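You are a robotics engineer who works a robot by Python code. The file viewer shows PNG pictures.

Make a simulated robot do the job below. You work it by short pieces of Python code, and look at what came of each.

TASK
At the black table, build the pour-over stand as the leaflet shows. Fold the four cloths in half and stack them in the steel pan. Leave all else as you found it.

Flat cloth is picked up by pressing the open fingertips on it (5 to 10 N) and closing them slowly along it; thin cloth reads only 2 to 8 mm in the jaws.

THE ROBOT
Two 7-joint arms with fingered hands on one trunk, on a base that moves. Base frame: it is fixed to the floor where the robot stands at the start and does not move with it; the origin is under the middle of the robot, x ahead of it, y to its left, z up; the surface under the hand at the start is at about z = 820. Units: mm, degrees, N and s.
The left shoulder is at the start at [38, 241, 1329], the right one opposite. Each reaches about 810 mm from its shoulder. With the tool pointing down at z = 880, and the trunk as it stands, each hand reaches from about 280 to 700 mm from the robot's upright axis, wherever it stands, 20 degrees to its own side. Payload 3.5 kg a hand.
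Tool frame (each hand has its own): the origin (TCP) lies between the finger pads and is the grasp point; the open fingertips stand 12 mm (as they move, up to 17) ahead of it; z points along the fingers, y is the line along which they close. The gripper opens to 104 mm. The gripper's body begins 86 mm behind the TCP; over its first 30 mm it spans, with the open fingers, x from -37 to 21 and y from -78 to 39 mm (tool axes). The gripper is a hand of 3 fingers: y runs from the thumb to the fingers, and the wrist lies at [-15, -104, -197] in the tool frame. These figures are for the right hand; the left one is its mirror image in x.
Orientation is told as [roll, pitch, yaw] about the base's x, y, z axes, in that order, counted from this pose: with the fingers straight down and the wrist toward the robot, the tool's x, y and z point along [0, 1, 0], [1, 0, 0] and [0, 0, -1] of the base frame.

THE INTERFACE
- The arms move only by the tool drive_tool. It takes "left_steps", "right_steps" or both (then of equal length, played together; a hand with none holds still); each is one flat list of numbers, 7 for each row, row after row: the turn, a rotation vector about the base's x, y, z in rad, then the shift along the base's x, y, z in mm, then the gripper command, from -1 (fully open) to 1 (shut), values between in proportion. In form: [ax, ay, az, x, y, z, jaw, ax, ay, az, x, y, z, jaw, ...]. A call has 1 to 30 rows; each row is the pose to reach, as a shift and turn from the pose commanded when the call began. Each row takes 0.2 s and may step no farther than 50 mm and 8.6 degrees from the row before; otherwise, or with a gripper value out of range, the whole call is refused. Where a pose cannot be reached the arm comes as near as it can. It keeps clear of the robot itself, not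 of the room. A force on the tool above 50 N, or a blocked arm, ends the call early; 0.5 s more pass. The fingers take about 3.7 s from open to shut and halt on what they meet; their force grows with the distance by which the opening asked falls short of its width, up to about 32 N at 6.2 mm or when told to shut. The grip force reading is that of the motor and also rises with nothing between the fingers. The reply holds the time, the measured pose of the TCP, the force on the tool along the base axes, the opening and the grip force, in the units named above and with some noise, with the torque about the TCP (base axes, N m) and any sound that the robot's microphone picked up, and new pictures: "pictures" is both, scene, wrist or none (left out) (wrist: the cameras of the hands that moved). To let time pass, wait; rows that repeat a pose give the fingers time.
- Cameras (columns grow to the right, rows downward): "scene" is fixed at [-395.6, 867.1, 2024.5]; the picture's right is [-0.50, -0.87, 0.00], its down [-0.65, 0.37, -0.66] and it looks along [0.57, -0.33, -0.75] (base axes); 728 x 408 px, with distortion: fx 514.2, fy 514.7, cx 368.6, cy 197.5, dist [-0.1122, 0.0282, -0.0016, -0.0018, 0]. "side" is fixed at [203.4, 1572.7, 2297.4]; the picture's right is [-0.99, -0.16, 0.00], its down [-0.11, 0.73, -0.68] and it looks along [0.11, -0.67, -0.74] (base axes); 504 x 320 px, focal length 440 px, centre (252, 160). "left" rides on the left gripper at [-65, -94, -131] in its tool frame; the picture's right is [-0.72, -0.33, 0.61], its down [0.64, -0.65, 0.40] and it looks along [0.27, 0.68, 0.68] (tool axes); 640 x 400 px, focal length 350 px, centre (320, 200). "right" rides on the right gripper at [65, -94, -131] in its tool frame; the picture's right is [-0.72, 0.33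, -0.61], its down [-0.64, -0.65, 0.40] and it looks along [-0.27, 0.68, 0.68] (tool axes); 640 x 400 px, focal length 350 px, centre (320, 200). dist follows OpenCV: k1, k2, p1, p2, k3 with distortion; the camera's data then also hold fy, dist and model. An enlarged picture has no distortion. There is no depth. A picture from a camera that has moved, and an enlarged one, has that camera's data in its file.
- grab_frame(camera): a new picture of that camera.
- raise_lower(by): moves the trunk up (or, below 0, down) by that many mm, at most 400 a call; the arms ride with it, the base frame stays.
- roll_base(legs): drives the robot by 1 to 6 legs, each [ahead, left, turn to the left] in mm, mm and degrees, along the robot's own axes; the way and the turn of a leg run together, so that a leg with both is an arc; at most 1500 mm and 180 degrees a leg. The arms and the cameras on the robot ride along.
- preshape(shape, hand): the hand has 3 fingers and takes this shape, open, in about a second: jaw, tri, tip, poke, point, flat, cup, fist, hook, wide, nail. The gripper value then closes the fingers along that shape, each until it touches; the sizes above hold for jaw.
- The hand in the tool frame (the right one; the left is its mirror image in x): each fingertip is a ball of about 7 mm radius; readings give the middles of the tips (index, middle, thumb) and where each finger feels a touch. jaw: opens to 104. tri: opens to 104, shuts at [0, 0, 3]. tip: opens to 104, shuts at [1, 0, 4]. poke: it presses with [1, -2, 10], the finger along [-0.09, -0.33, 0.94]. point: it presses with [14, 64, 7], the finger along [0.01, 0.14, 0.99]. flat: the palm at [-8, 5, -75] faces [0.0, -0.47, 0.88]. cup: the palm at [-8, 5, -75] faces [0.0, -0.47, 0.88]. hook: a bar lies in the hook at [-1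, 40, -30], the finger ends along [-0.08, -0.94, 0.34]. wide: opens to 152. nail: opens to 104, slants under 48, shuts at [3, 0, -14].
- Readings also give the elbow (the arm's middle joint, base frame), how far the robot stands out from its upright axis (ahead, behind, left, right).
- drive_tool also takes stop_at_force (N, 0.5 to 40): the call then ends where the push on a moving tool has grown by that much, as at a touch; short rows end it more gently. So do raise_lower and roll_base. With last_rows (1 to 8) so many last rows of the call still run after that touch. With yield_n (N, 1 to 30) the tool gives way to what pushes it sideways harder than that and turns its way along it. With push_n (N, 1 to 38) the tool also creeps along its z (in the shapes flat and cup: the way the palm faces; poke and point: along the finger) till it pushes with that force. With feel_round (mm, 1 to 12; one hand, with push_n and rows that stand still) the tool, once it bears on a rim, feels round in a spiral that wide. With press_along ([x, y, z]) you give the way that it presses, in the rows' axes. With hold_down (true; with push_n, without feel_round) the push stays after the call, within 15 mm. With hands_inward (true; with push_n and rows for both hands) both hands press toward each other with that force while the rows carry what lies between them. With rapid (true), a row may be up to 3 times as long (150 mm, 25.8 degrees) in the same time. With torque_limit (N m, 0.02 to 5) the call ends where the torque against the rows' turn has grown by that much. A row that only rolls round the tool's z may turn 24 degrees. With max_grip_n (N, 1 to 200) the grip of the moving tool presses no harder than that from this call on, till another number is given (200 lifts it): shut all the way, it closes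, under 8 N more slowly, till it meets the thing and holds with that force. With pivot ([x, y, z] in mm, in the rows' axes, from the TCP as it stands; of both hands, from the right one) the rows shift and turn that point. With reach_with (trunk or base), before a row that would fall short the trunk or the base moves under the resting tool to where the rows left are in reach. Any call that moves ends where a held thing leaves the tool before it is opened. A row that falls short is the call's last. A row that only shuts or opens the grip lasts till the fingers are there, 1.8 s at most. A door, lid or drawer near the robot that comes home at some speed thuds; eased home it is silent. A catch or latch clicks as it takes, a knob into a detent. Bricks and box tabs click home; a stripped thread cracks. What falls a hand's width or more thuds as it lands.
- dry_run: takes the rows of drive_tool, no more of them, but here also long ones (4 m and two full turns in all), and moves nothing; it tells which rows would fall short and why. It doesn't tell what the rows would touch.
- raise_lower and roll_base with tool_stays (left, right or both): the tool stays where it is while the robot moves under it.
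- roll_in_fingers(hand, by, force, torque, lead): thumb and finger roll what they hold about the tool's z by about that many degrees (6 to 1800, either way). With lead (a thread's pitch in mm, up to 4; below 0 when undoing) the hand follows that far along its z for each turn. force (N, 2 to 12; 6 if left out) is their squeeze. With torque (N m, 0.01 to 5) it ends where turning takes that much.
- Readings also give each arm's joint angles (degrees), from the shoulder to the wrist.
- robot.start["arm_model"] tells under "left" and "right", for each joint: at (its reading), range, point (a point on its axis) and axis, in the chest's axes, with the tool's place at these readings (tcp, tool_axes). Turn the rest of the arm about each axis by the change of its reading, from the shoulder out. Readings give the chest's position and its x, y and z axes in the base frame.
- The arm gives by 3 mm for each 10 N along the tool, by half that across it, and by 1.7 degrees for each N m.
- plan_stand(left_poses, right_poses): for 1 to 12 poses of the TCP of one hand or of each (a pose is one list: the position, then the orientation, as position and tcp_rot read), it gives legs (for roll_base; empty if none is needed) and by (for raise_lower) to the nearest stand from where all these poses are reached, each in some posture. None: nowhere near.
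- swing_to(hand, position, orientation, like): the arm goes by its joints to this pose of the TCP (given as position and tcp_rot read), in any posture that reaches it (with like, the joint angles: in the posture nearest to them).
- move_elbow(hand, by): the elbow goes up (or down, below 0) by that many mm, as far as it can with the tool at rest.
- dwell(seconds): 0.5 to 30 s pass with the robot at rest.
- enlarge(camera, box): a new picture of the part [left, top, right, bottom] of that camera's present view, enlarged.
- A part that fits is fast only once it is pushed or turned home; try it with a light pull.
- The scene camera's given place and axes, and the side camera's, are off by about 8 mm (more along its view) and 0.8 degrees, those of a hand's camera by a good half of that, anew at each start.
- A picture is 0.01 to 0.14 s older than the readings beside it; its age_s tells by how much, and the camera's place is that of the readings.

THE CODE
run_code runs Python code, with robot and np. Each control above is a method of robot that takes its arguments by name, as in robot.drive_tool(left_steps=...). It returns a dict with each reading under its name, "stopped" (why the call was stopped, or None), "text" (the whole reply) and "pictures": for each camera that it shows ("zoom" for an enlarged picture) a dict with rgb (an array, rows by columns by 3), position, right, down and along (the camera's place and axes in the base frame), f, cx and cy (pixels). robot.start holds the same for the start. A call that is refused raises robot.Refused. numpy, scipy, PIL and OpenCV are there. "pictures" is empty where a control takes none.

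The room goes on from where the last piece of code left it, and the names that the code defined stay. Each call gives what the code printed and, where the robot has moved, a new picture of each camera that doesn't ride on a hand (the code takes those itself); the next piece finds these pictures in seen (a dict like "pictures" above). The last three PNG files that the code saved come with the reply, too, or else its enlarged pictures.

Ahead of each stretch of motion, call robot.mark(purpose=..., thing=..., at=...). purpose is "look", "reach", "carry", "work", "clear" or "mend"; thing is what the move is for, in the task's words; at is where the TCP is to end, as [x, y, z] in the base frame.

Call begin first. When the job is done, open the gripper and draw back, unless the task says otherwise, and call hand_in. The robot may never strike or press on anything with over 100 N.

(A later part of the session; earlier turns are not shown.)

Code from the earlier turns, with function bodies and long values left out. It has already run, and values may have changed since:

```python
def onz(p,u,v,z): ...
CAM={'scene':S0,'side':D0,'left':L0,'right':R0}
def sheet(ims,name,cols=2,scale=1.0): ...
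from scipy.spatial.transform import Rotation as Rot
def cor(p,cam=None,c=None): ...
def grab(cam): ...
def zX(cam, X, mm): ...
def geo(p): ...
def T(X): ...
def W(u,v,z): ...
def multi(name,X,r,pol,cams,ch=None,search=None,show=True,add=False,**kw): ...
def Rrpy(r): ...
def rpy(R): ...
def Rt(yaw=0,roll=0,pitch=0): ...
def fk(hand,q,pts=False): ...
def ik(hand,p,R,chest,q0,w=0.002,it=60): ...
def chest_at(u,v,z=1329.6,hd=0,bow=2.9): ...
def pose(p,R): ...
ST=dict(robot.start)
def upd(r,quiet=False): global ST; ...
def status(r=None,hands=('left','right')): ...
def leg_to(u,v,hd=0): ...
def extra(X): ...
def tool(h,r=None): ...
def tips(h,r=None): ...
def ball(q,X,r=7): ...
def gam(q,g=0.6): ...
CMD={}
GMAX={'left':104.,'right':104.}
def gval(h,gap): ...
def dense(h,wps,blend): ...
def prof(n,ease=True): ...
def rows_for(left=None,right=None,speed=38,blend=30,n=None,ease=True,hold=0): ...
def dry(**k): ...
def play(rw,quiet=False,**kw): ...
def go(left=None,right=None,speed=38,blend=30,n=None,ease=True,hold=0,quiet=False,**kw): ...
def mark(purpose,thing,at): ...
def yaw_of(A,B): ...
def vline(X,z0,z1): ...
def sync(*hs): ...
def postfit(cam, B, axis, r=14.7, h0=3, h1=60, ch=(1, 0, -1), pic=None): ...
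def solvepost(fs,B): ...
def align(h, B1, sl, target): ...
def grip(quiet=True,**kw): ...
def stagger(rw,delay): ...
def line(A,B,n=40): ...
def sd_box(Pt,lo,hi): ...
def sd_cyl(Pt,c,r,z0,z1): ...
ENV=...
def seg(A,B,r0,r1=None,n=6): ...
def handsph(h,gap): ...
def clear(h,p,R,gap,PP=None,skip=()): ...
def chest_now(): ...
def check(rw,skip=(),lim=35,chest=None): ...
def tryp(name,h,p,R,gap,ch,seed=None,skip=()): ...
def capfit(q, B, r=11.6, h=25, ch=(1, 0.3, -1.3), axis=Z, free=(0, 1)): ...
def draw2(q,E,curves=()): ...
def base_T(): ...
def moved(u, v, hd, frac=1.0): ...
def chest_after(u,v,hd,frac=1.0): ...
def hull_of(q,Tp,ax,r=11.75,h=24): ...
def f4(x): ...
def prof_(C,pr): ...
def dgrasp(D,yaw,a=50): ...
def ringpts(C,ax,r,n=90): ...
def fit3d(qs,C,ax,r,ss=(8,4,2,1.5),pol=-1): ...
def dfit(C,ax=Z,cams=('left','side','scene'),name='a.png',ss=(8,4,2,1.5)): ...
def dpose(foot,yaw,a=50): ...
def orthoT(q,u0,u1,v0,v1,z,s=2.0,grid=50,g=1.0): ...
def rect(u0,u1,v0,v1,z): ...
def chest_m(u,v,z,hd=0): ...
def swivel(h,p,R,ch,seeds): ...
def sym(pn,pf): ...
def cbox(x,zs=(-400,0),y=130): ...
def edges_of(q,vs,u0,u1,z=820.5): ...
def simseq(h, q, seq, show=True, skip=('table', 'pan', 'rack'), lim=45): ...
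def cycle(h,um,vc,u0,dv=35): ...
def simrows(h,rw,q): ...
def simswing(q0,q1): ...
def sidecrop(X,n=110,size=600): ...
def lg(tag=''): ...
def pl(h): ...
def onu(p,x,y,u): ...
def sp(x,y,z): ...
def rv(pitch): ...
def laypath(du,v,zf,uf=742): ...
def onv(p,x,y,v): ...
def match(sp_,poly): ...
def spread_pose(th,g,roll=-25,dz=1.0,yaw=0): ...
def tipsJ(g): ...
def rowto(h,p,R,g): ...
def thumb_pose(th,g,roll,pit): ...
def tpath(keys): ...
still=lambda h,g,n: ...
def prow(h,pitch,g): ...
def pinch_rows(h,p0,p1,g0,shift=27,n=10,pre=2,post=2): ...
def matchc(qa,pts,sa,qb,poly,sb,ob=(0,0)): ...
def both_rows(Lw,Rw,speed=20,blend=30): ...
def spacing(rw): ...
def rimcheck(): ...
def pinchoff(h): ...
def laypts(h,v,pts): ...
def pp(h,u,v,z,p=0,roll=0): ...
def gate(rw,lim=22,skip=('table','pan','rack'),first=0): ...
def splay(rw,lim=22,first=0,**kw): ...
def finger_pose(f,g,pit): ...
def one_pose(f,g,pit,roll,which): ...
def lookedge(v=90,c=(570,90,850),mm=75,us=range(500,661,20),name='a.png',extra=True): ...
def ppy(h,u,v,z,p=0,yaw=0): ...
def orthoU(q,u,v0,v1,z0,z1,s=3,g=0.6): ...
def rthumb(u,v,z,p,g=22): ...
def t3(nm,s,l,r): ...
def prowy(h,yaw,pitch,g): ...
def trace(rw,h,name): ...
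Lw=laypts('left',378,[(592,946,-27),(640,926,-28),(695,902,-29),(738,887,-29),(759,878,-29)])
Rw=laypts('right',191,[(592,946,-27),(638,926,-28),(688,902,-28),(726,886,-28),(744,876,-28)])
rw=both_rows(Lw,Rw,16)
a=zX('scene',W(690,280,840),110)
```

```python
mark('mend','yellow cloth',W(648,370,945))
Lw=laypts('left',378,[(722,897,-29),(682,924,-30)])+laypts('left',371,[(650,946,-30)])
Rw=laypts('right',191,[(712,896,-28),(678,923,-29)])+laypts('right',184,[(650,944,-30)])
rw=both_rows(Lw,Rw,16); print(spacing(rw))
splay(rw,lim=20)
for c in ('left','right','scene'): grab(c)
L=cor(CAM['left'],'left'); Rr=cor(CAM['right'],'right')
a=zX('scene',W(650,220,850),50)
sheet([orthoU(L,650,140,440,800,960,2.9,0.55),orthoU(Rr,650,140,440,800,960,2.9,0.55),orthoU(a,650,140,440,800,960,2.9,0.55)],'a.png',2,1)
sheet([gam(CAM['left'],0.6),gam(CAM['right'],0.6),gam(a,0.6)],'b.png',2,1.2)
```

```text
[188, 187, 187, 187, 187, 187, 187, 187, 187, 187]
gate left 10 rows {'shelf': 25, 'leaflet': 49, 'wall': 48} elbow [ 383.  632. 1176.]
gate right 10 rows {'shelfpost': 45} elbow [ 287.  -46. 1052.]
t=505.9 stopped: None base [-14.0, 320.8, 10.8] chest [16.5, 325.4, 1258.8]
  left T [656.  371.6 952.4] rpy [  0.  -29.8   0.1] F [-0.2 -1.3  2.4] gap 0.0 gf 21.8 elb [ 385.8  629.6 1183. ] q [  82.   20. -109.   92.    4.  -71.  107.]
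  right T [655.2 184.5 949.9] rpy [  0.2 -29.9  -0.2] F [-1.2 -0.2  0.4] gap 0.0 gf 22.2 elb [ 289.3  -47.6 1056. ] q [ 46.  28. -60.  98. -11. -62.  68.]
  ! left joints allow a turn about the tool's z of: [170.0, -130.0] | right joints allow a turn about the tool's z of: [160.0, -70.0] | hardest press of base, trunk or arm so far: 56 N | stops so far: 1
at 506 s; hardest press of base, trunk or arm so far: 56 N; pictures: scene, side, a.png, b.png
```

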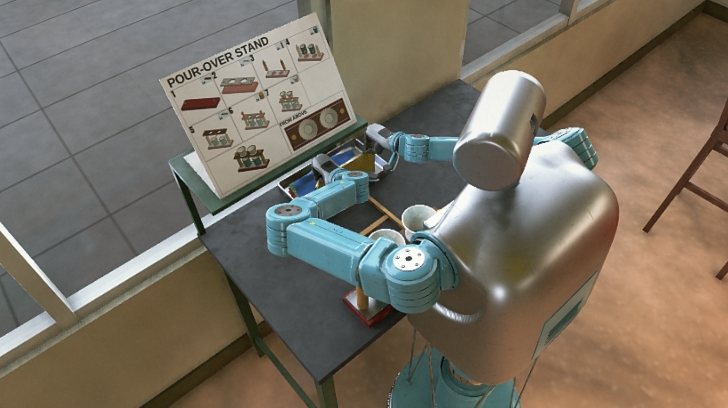

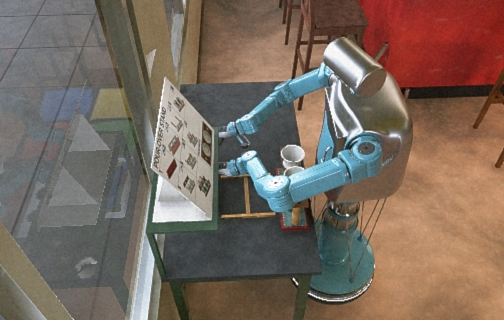

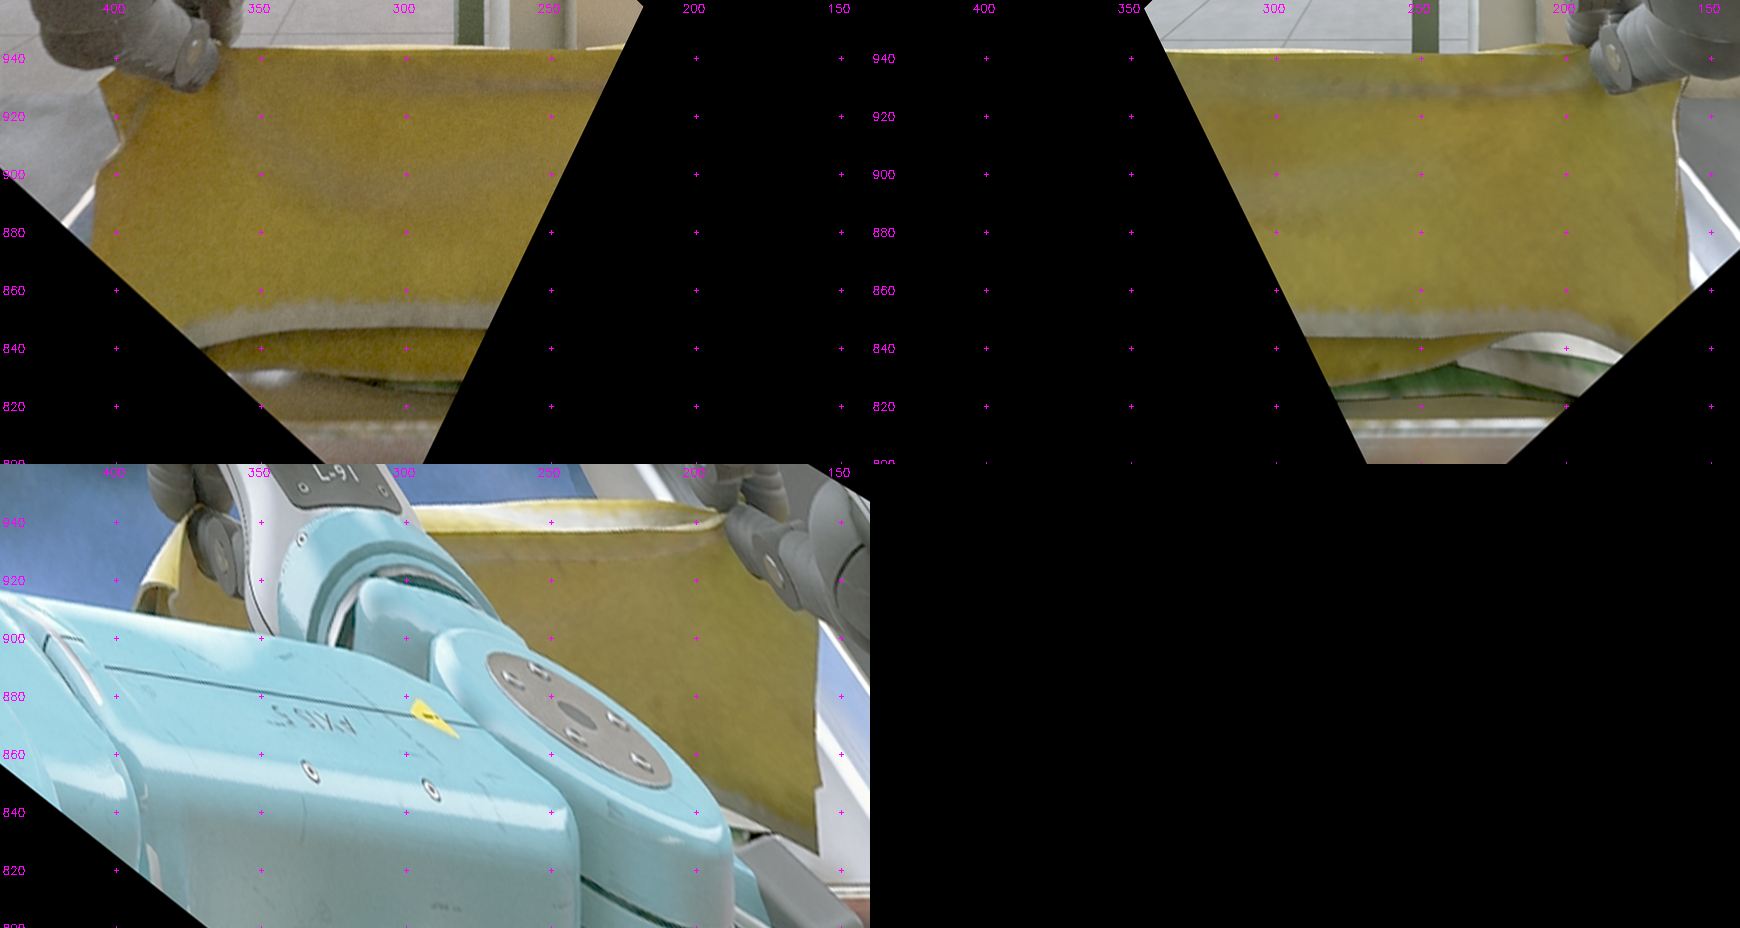

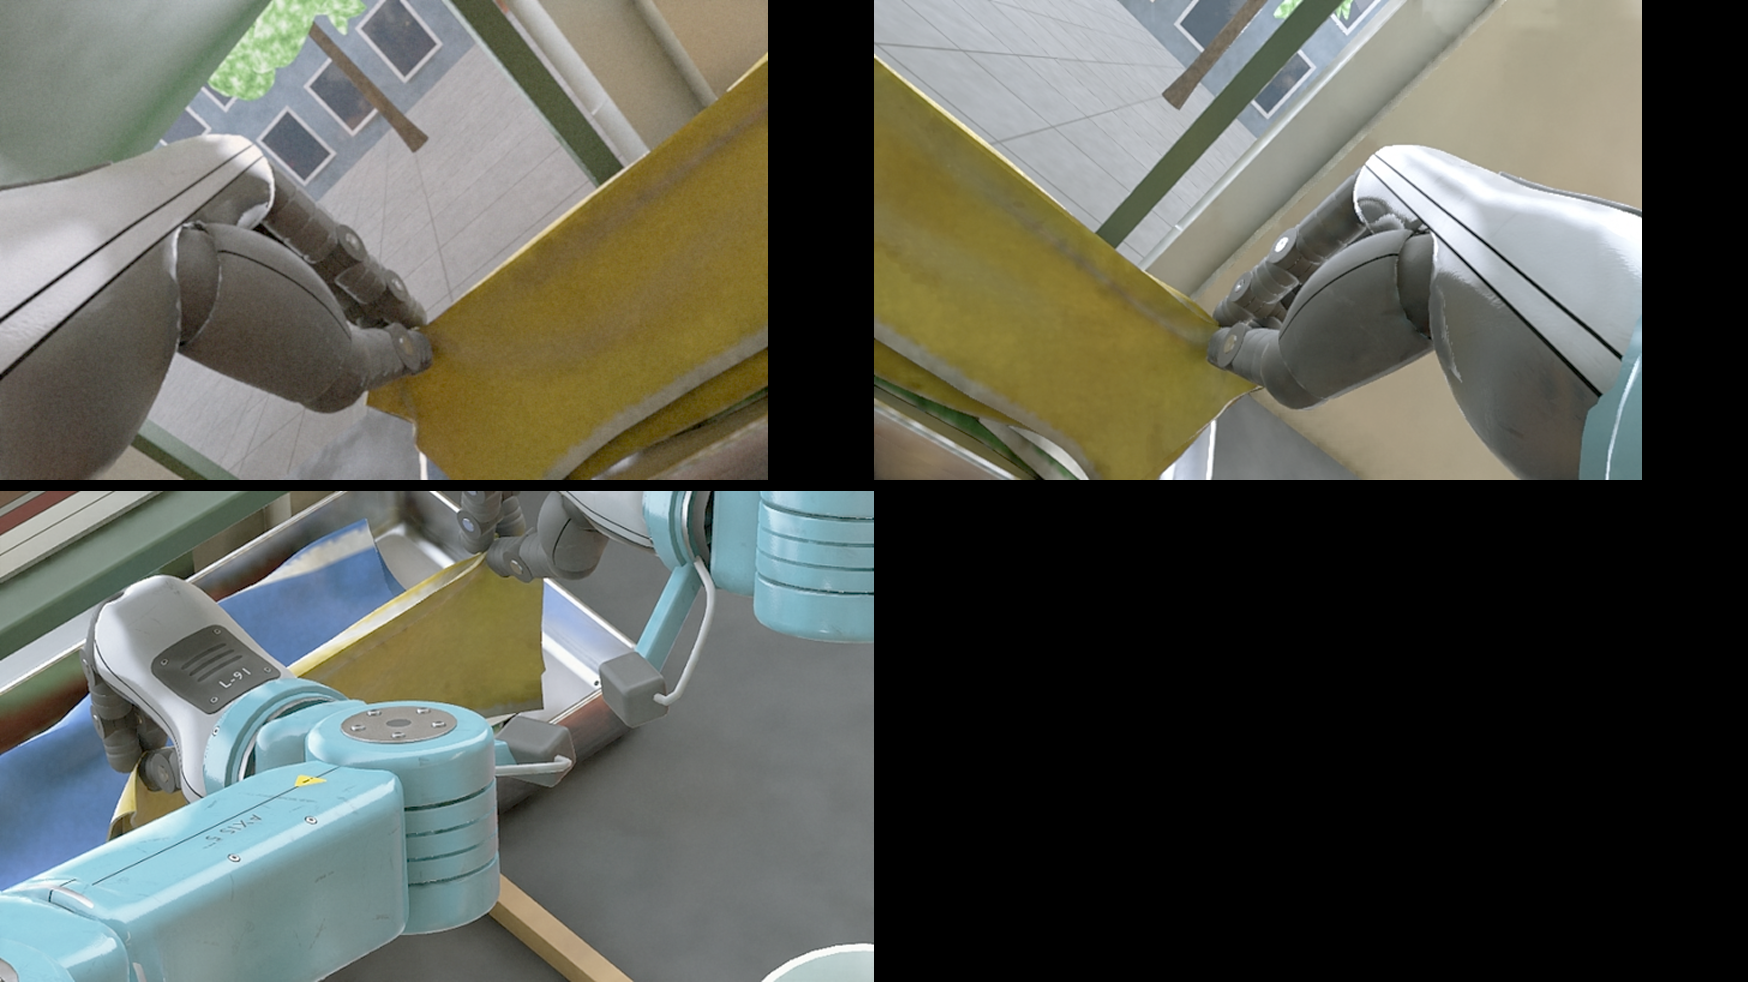

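```python
mark('mend','yellow cloth',W(735,371,868))
Lw=laypts('left',371,[(646,937,-29),(650,927,-29),(667,917,-29),(699,895,-28),(723,877,-28),(734,868,-28)])
Rw=laypts('right',184,[(646,935,-29),(650,925,-29),(667,915,-29),(698,893,-28),(721,875,-28),(731,866,-28)])
rw=both_rows(Lw,Rw,11,blend=10)
splay(rw,lim=20)
for c in ('left','right','scene'): grab(c)
a=zX('scene',W(690,280,840),110)
sheet([orthoT(a,600,810,110,450,834,3.5,g=0.8)],'a.png',1,1)
sheet([gam(CAM['left'],0.7),gam(CAM['right'],0.7),gam(a,0.8)],'b.png',2,1.2)
```

```text
gate left 13 rows {'shelf': 29} elbow [ 380.  555. 1139.]
gate right 13 rows {} elbow [ 323.   20. 1061.]
t=509.0 stopped: None base [-14.0, 320.8, 10.8] chest [16.9, 325.4, 1257.3]
  left T [739.6 371.1 873.9] rpy [  0. -28.   0.] F [-0.6 -1.6  2.6] gap 0.0 gf 22.2 elb [ 380.4  556.3 1136. ] q [  74.    6. -108.   51.    2.  -45.  107.]
  right T [736.6 184.1 872. ] rpy [  0.1 -28.4  -0.1] F [-1.3 -1.1  0.7] gap 0.0 gf 22.1 elb [ 321.4   21.4 1057. ] q [ 51.  15. -59.  61. -16. -39.  72.]
  ! left joints allow a turn about the tool's z of: [70.0, -40.0] | right joints allow a turn about the tool's z of: [60.0, -80.0] | hardest press of base, trunk or arm so far: 56 N | stops so far: 1
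at 509 s; hardest press of base, trunk or arm so far: 56 N; pictures: scene, side, a.png, b.png
```

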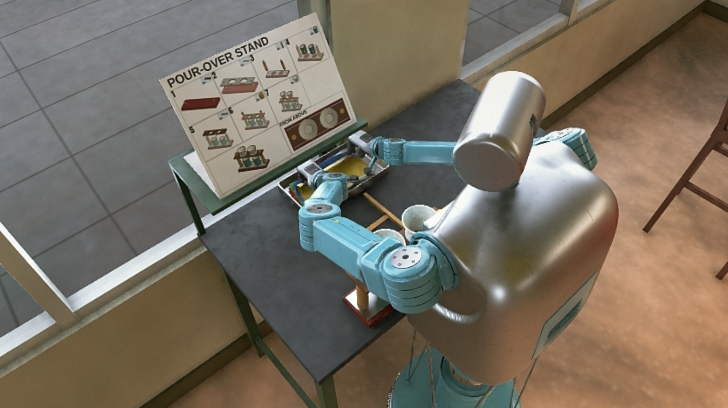

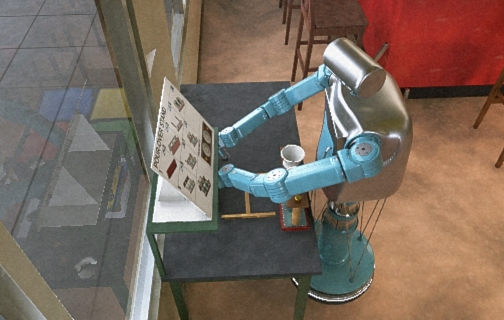

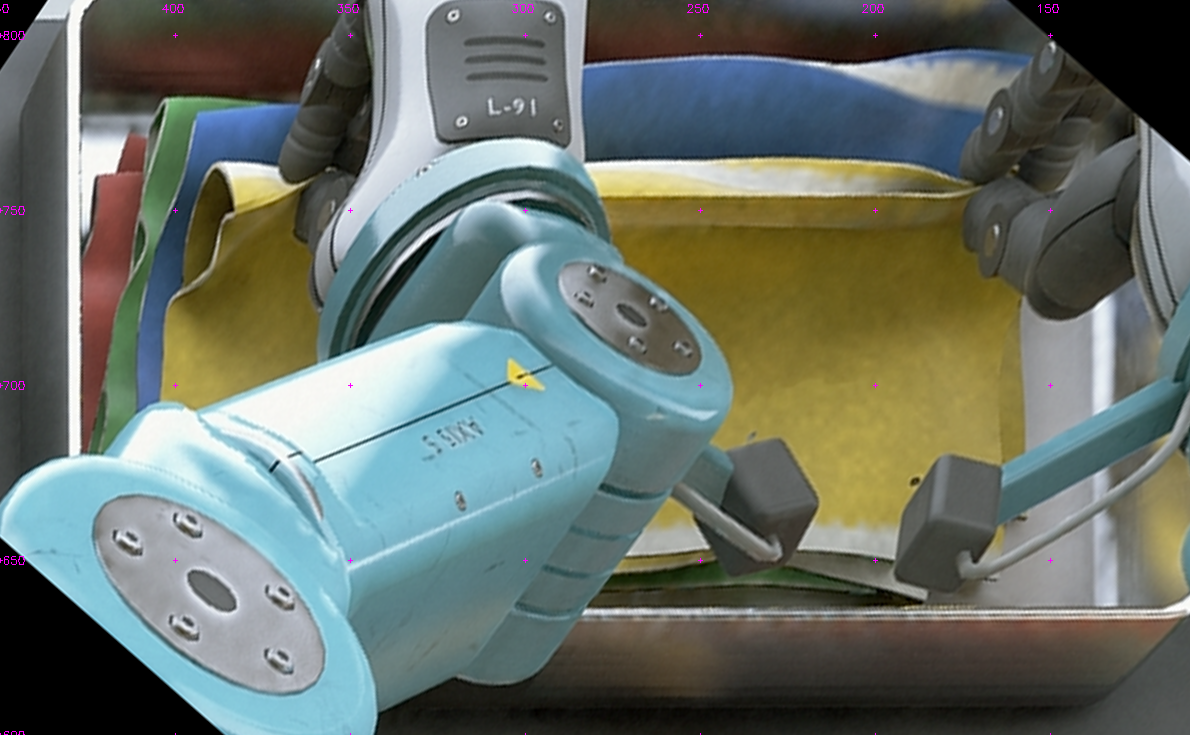

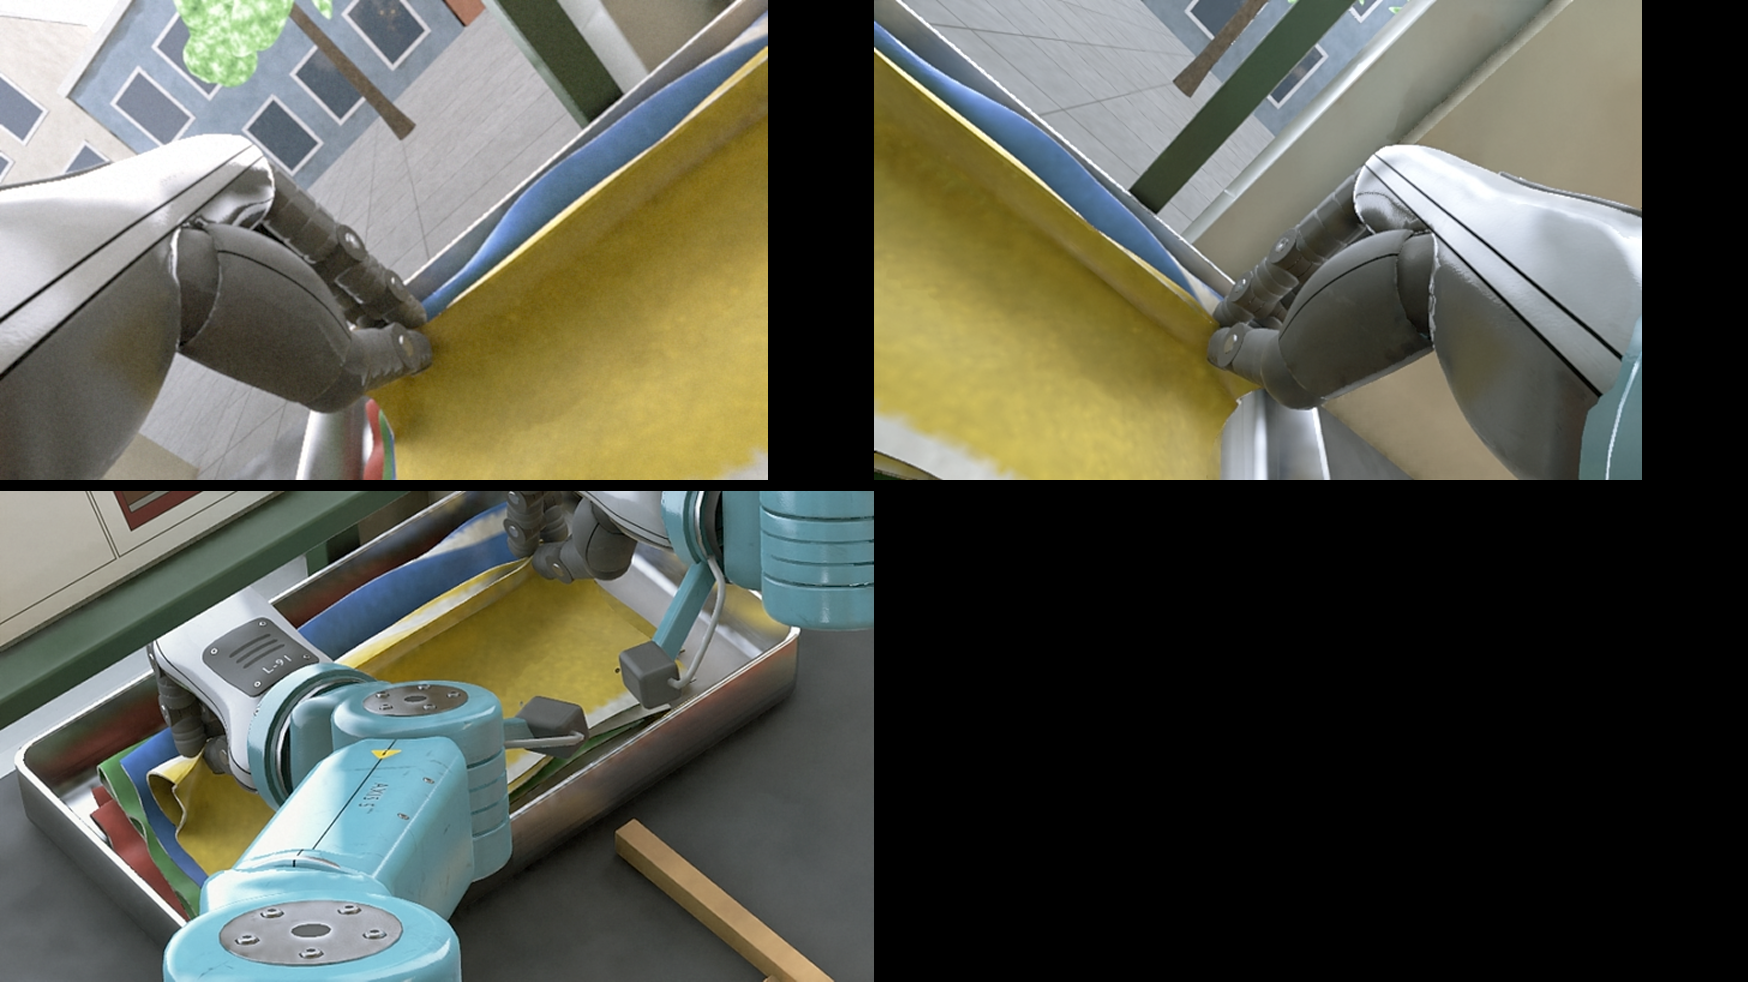

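```python
mark('carry','yellow cloth',W(747,184,853))
rw=both_rows(laypts('left',371,[(737,862,-28),(740,853,-28)]),laypts('right',184,[(741,862,-28),(747,853,-28)]),6,blend=4)
splay(rw,lim=20); pl('left'); pl('right')
grab('scene'); a=zX('scene',W(690,280,840),110)
sheet([orthoT(a,600,810,110,450,834,3.5,g=0.8)],'a.png',1,1)
```

```text
gate left 5 rows {} elbow [ 375.  541. 1126.]
gate right 5 rows {'shelfpost': 45} elbow [ 331.   42. 1063.]
t=510.5 stopped: None base [-14.0, 320.8, 10.8] chest [16.7, 325.4, 1257.3]
  left T [746.  370.8 859.5] rpy [  0.  -28.1   0. ] F [-0.7 -1.6  3.6] gap 0.0 gf 22.0 elb [ 375.1  540.  1125. ] q [  71.    2. -108.   44.    1.  -41.  108.]
  right T [752.6 184.3 858.8] rpy [  0.1 -28.4  -0.2] F [-1.5 -0.4  1.2] gap 0.0 gf 22.2 elb [ 329.9   43.2 1062. ] q [ 52.  10. -58.  50. -19. -33.  74.]
  ! left joints allow a turn about the tool's z of: [60.0, -30.0] | right joints allow a turn about the tool's z of: [40.0, -60.0] | hardest press of base, trunk or arm so far: 56 N | stops so far: 1
left gap 0.0 gf 22.0 tips [[-6.2, -0.1, 3.2], [8.1, -2.1, 3.0], [-0.5, -14.6, 3.5]] world [[747.4393681844991, 364.6084384856684, 856.6300928406215], [745.58091207622, 378.9084384856684, 855.8644944513862], [734.7898321916088, 370.3084384856684, 849.5357825031348]] F [-0.7 -1.6  3.6] tq [119.6 343.2 130. ]
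right gap 0.0 gf 22.2 tips [[6.2, -1.0, 3.8], [-10.1, -3.0, 2.7], [1.6, -12.6, 2.5]] world [[753.5471868324926, 190.50649689899078, 854.9912350139633], [751.2213444068032, 174.21262130139047, 854.982573559835], [742.7127724285414, 185.94202633396952, 850.6104733239706]] F [-1.5 -0.4  1.2] tq [ 98.1  31.4 140. ]
at 511 s; hardest press of base, trunk or arm so far: 56 N; pictures: scene, side, a.png
```

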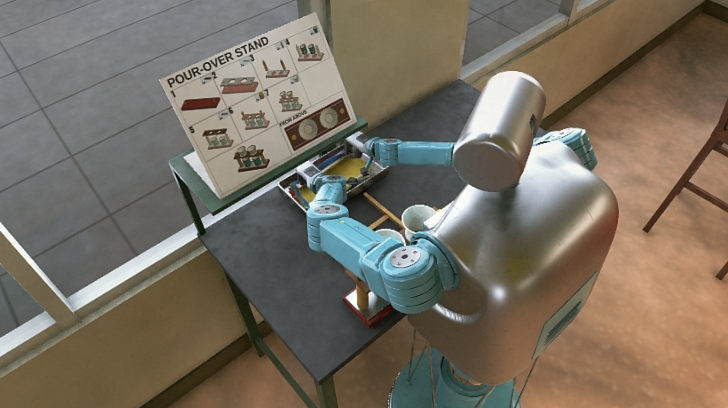

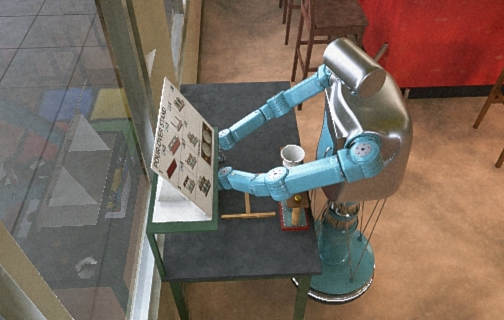

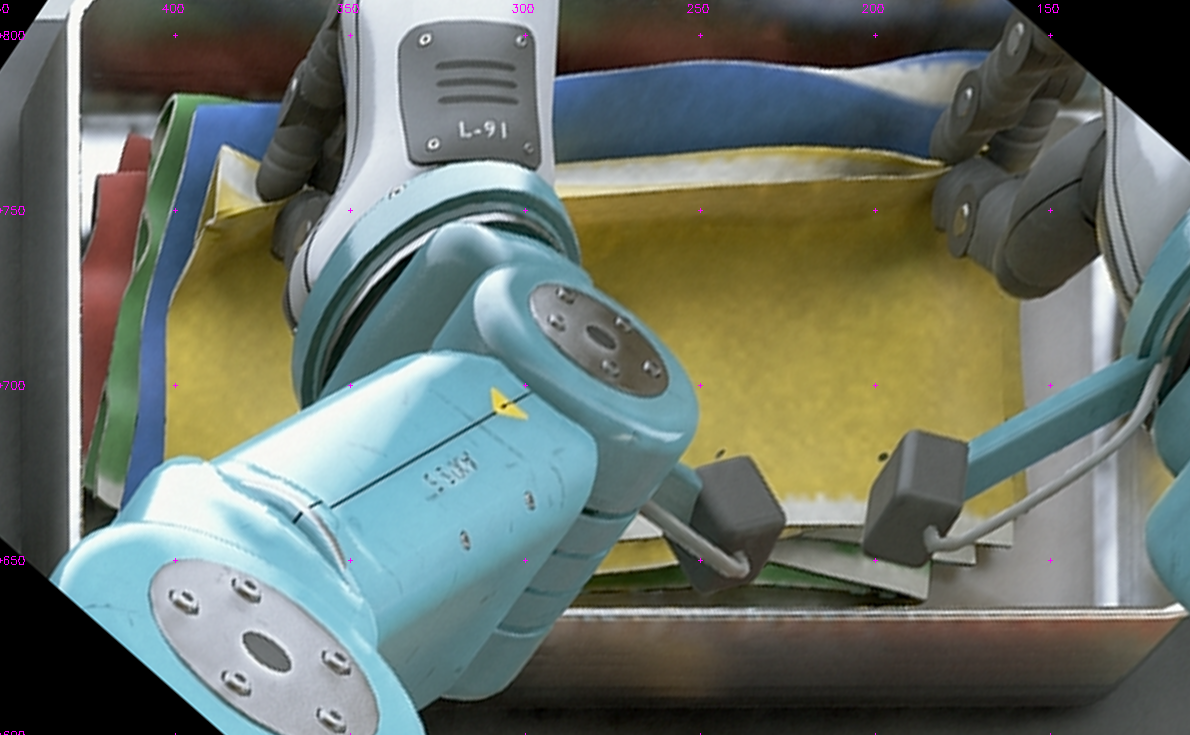

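```python
mark('clear','yellow cloth',W(760,371,866))
def thp(h,u,v,z,p,g):
    t=np.array([0,-(g/2+8.3),2.6]); R=Rt(0,0,p); return rowto(h,W(u,v,z)-R@t,R,g)
keysL=[(732,849),(732,849),(733,849),(736,849),(740,848.5),(744,847),(747,845),(748,843),(748,842.5),(748,845),(747,850),(745,857)]
keysR=[(740,850),(740,850),(740,850),(741,850),(743,849),(745,847),(747,845),(748,843),(748,842.5),(748,845),(747,850),(745,857)]
rw={'left':np.array([thp('left',u,371,z,-28,17) for u,z in keysL]),'right':np.array([thp('right',u,185,z,-28,17) for u,z in keysR])}
check(rw,lim=20)
splay(rw,lim=15); pl('left'); pl('right')
for c in ('left','right','scene'): grab(c)
a=zX('scene',W(690,280,840),110)
sheet([gam(CAM['left'],0.7),gam(CAM['right'],0.7),gam(a,0.8)],'b.png',2,1.2)
```

```text
check left 12 rows, ik err 0 {'table': (14, 8), 'pan': (5, 7)} elbow [ 375.   528.9 1128.2] q [  72.    0. -108.   38.    3.  -38.  106.]
check right 12 rows, ik err 0 {'table': (14, 8), 'pan': (5, 7)} elbow [ 335.    45.3 1068.3] q [ 54.  10. -59.  49. -16. -33.  72.]
gate left 12 rows {'shelf': 48, 'wall': 36, 'dripL': 39} elbow [ 375.  529. 1128.]
gate right 12 rows {'wall': 36, 'shelfpost': 36} elbow [ 335.   45. 1068.]
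t=513.6 stopped: None base [-14.0, 320.8, 10.8] chest [16.8, 325.4, 1257.5]
  left T [758.8 371.1 866.8] rpy [  0.  -28.1   0.1] F [-0.2 -1.   2.6] gap 16.2 gf 0.1 elb [ 371.9  529.4 1122. ] q [  70.    1. -103.   38.   -0.  -38.  103.]
  right T [758.4 185.6 866.5] rpy [  0.1 -28.   -0.1] F [-0.7 -0.5  0.7] gap 17.6 gf 0.0 elb [ 337.1   43.8 1072. ] q [ 55.  10. -62.  49. -15. -33.  74.]
  ! left joints allow a turn about the tool's z of: [50.0, -20.0] | right joints allow a turn about the tool's z of: [40.0, -60.0] | hardest press of base, trunk or arm so far: 56 N | stops so far: 1
left gap 16.2 gf 0.1 tips [[-5.3, 14.8, 3.8], [11.3, 15.2, 3.8], [0.0, -17.3, 3.4]] world [[773.6812256822311, 365.83075076185094, 870.4188937511801], [774.0051034403422, 382.4313413190281, 870.6072985036678], [745.167341705332, 371.08099266789776, 855.6522631104441]] F [-0.2 -1.   2.6] tq [141.2 298.1 110. ]
right gap 17.6 gf 0.0 tips [[6.0, 15.5, 3.9], [-10.6, 15.5, 4.5], [-0.1, -16.7, 3.3]] world [[773.890711188519, 191.5782137625525, 870.3425650566504], [774.1570244101654, 174.9787961564391, 869.7872161520602], [745.1725098298743, 185.52728933172813, 855.7459481795522]] F [-0.7 -0.5  0.7] tq [54.9 19.6 30. ]
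at 514 s; hardest press of base, trunk or arm so far: 56 N; pictures: scene, side, b.png
```

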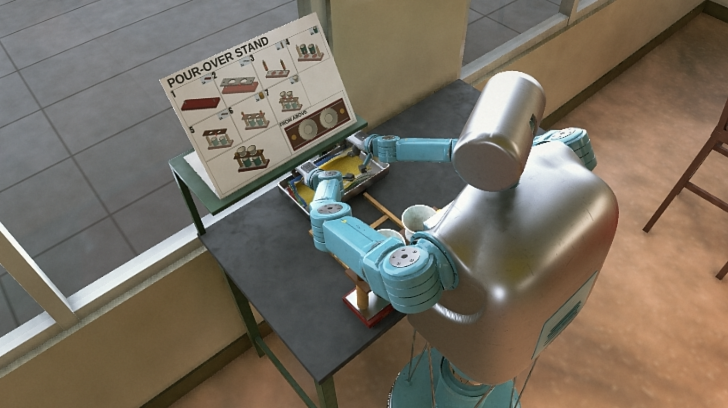

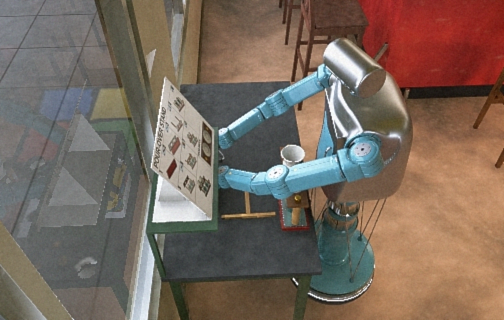

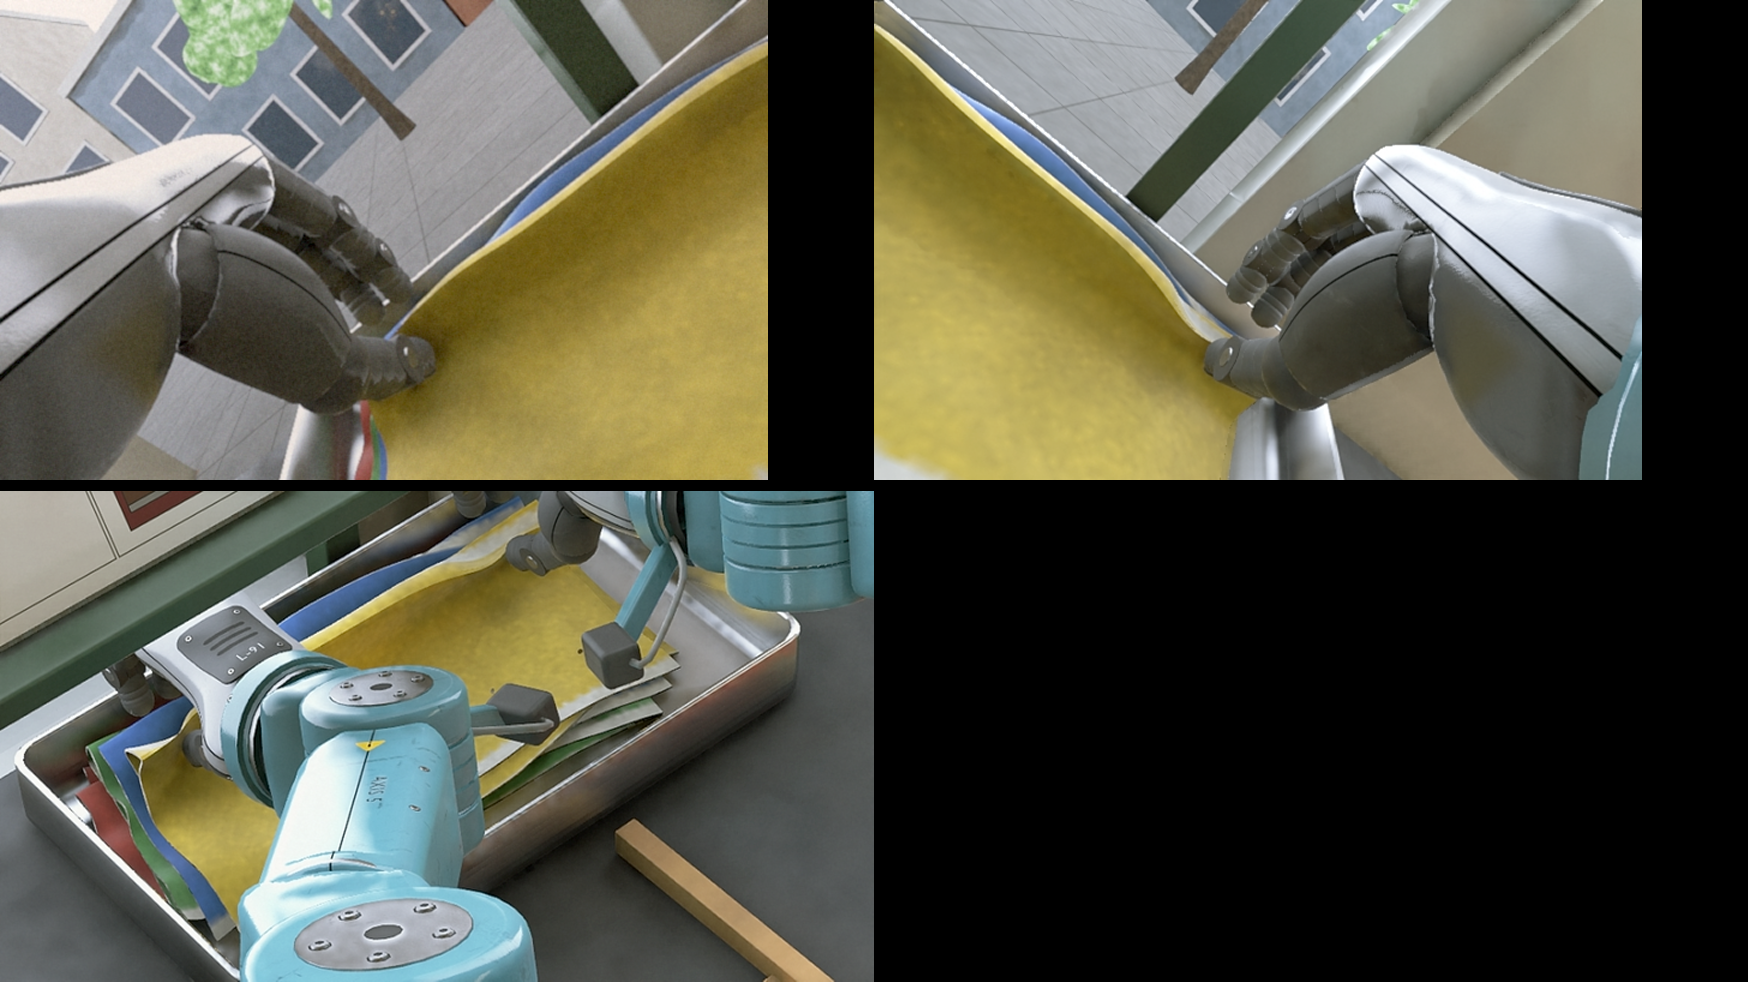

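```python
mark('clear','yellow cloth',W(556,378,974))
Lw=[(W(u,v,z),Rt(0,0,p),g) for u,v,z,p,g in [(750,372,891,-30,17),(715,374,907,-30,20),(660,377,930,-30,20),(600,378,950,-26,20),(555,378,974,-19,20)]]
Rw=[(W(u,v,z),Rt(0,0,p),g) for u,v,z,p,g in [(750,185,891,-30,17),(715,184,907,-30,20),(660,182,930,-30,20),(600,180,950,-26,20),(555,178,974,-19,20)]]
splay(both_rows(Lw,Rw,26,blend=20),lim=20)
for c in ('left','right','scene','side'): grab(c)
a=zX('scene',W(700,290,840),110)
sheet([gam(CAM['left'],0.8),gam(CAM['right'],0.8),gam(a,0.8)],'b.png',2,1.2)
sheet([gam(zX('left',W(700,350,840),70),0.8),gam(zX('right',W(700,220,840),70),0.8)],'a.png',2,1.4)
```

```text
gate left 11 rows {'shelf': 27, 'wall': 44, 'dripL': 39} elbow [ 372.  668. 1177.]
gate right 11 rows {'wall': 44, 'shelfpost': 39} elbow [ 272.  -82. 1064.]
t=516.5 stopped: None base [-14.0, 320.8, 10.8] chest [16.8, 325.4, 1257.3]
  left T [555.9 378.7 974. ] rpy [  0.2 -19.2  -0.2] F [ 0.  -0.9  1.2] gap 17.6 gf 0.1 elb [ 368.4  669.8 1168. ] q [ 78.  28. -97. 116.  13. -87.  96.]
  right T [555.1 178.2 973.9] rpy [  0.  -18.8   0.1] F [-0.6 -0.8  0.2] gap 19.4 gf 0.1 elb [ 271.4  -80.8 1061. ] q [ 44.  35. -58. 122.   3. -83.  64.]
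  ! left joints allow a turn about the tool's z of: [80.0, -90.0] | right joints allow a turn about the tool's z of: [70.0, -250.0] | hardest press of base, trunk or arm so far: 56 N | stops so far: 1
at 516 s; hardest press of base, trunk or arm so far: 56 N; pictures: scene, side, b.png, a.png
```

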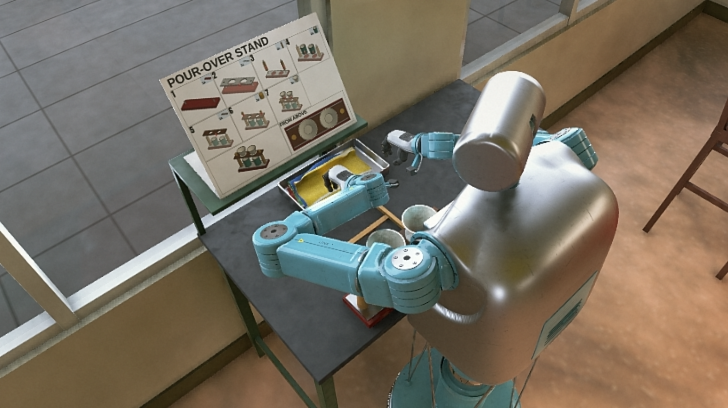

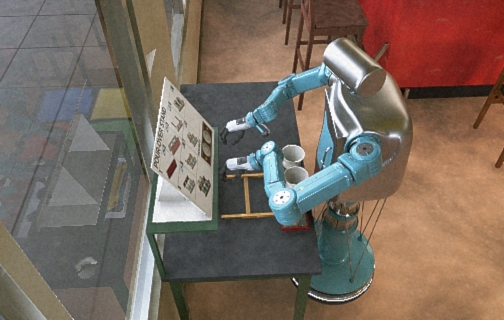

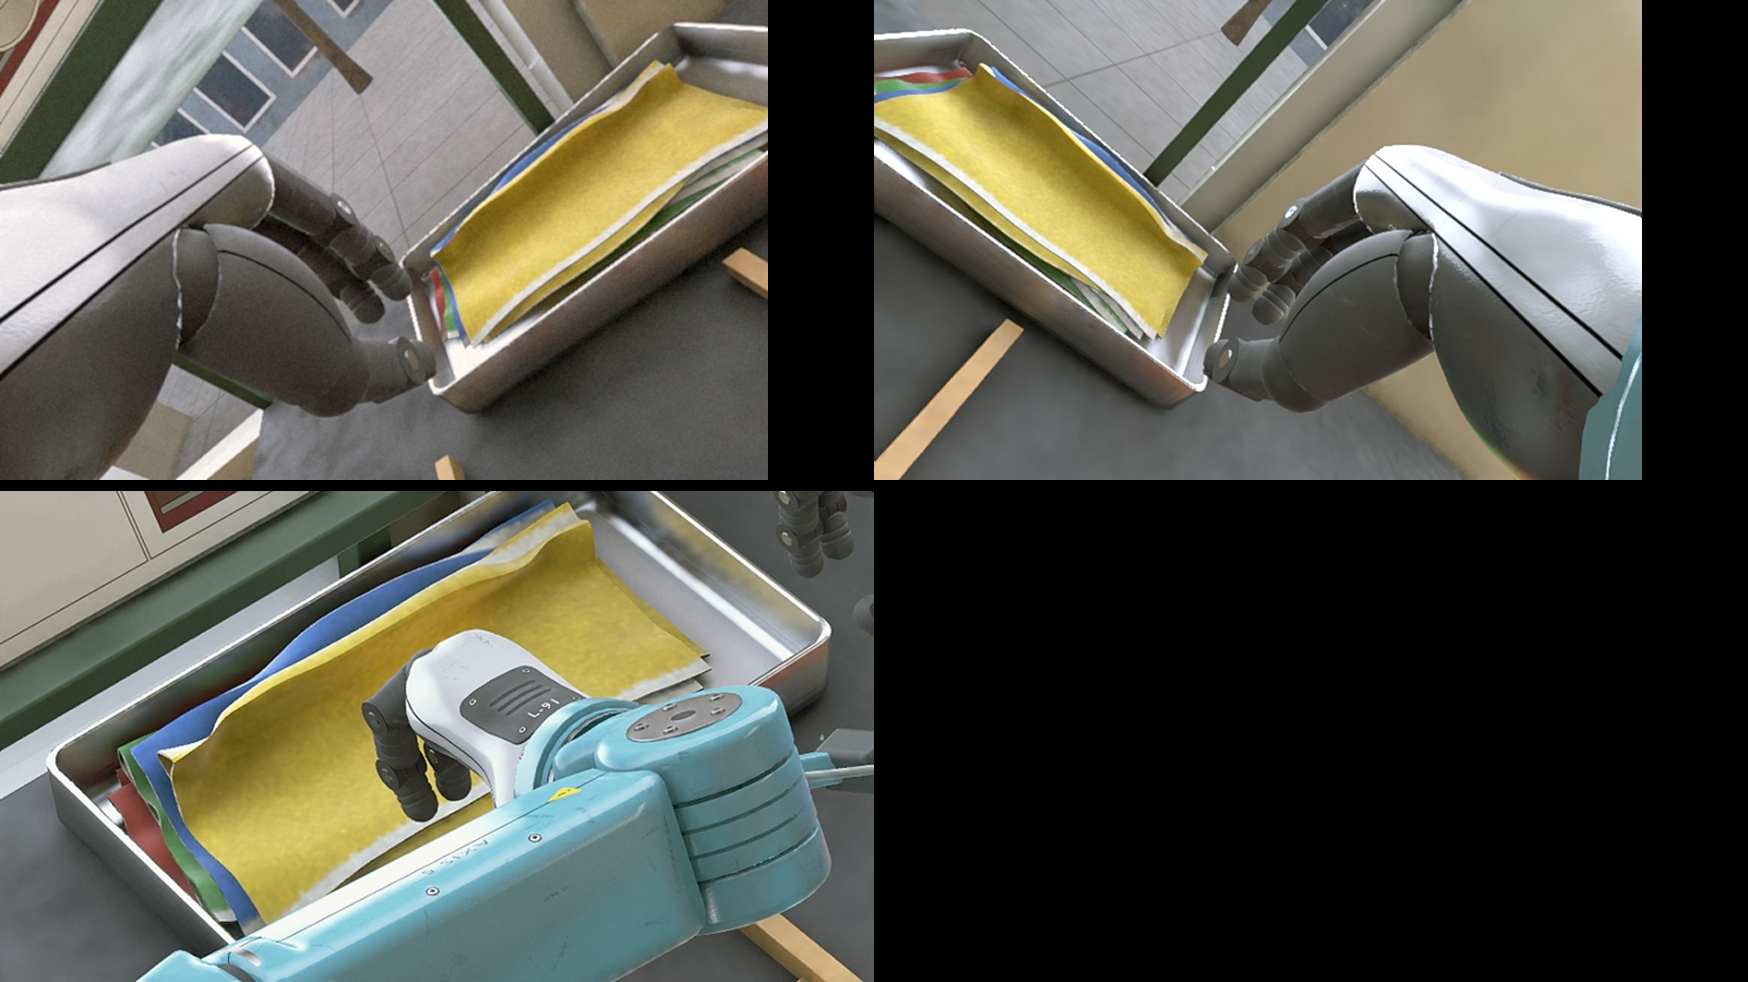

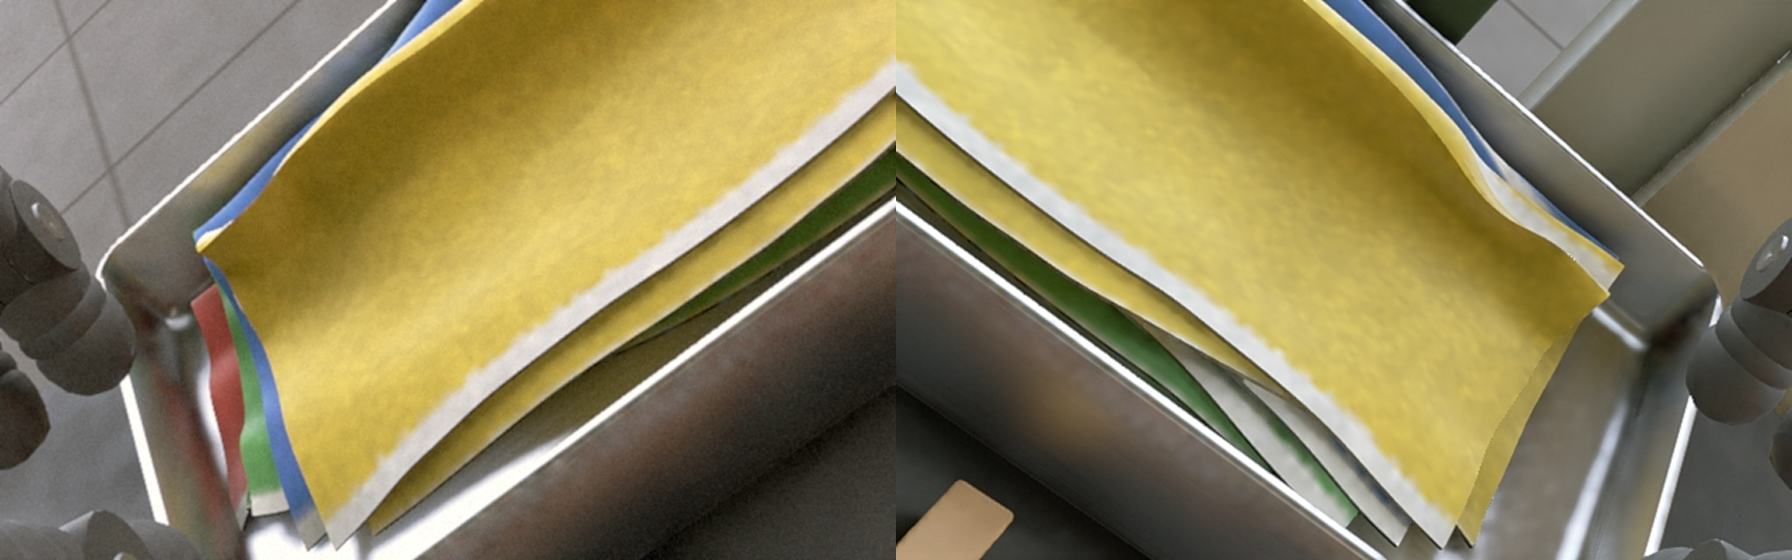

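```python
L=cor(CAM['left'],'left'); Rr=cor(CAM['right'],'right')
t3('yellow fold right (far lobe)',(569,503),(657,60),(1208,256))
t3('yellow fold right (near lobe)',(589,521),(672,67),(1201,266))
t3('yellow fold left',(160,754),(432,256),(980,64))
t3('yellow top right corner',(709,670),None,(1151,338))
zl=zX('left',W(700,350,840),70)
for nm,(x,y) in dict(top=(338,549),bot=(374,535),blue=(310,548),green=(250,513)).items(): print(nm,T(onz(zl,x/1.4,y/1.4,832)).round())
sheet([orthoT(a,600,810,110,450,836,3.5,g=0.8)],'c.png',1,1)
matchc(a,[(300/1.2,(660-491)/1.2),(400/1.2,(607-491)/1.2),(450/1.2,(575-491)/1.2)],1,L,[(432,256),(455,225),(490,196),(520,175),(560,143),(600,110),(630,90),(657,60)],1.2)
```

```text
yellow fold right (far lobe) [766. 157. 855.] [0.1, 1.1, 1.0]
yellow fold right (near lobe) [753. 157. 850.] [1.6, 0.4, 1.8]
yellow fold left [754. 401. 861.] [2.2, 1.1, 2.2]
yellow top right corner [656. 166. 832.] [0.1, 0.1]
top [658. 408. 832.]
bot [654. 398. 832.]
blue [663. 414. 832.]
green [686. 427. 832.]
(250.0, 140.83333333333334) [758. 321. 866.] [0.0, 0.0]
(333.33333333333337, 96.66666666666667) [759. 264. 861.] [0.0, 0.0]
(375.0, 70.0) [763. 232. 858.] [0.1, 0.1]
at 516 s; hardest press of base, trunk or arm so far: 56 N; pictures: c.png
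```

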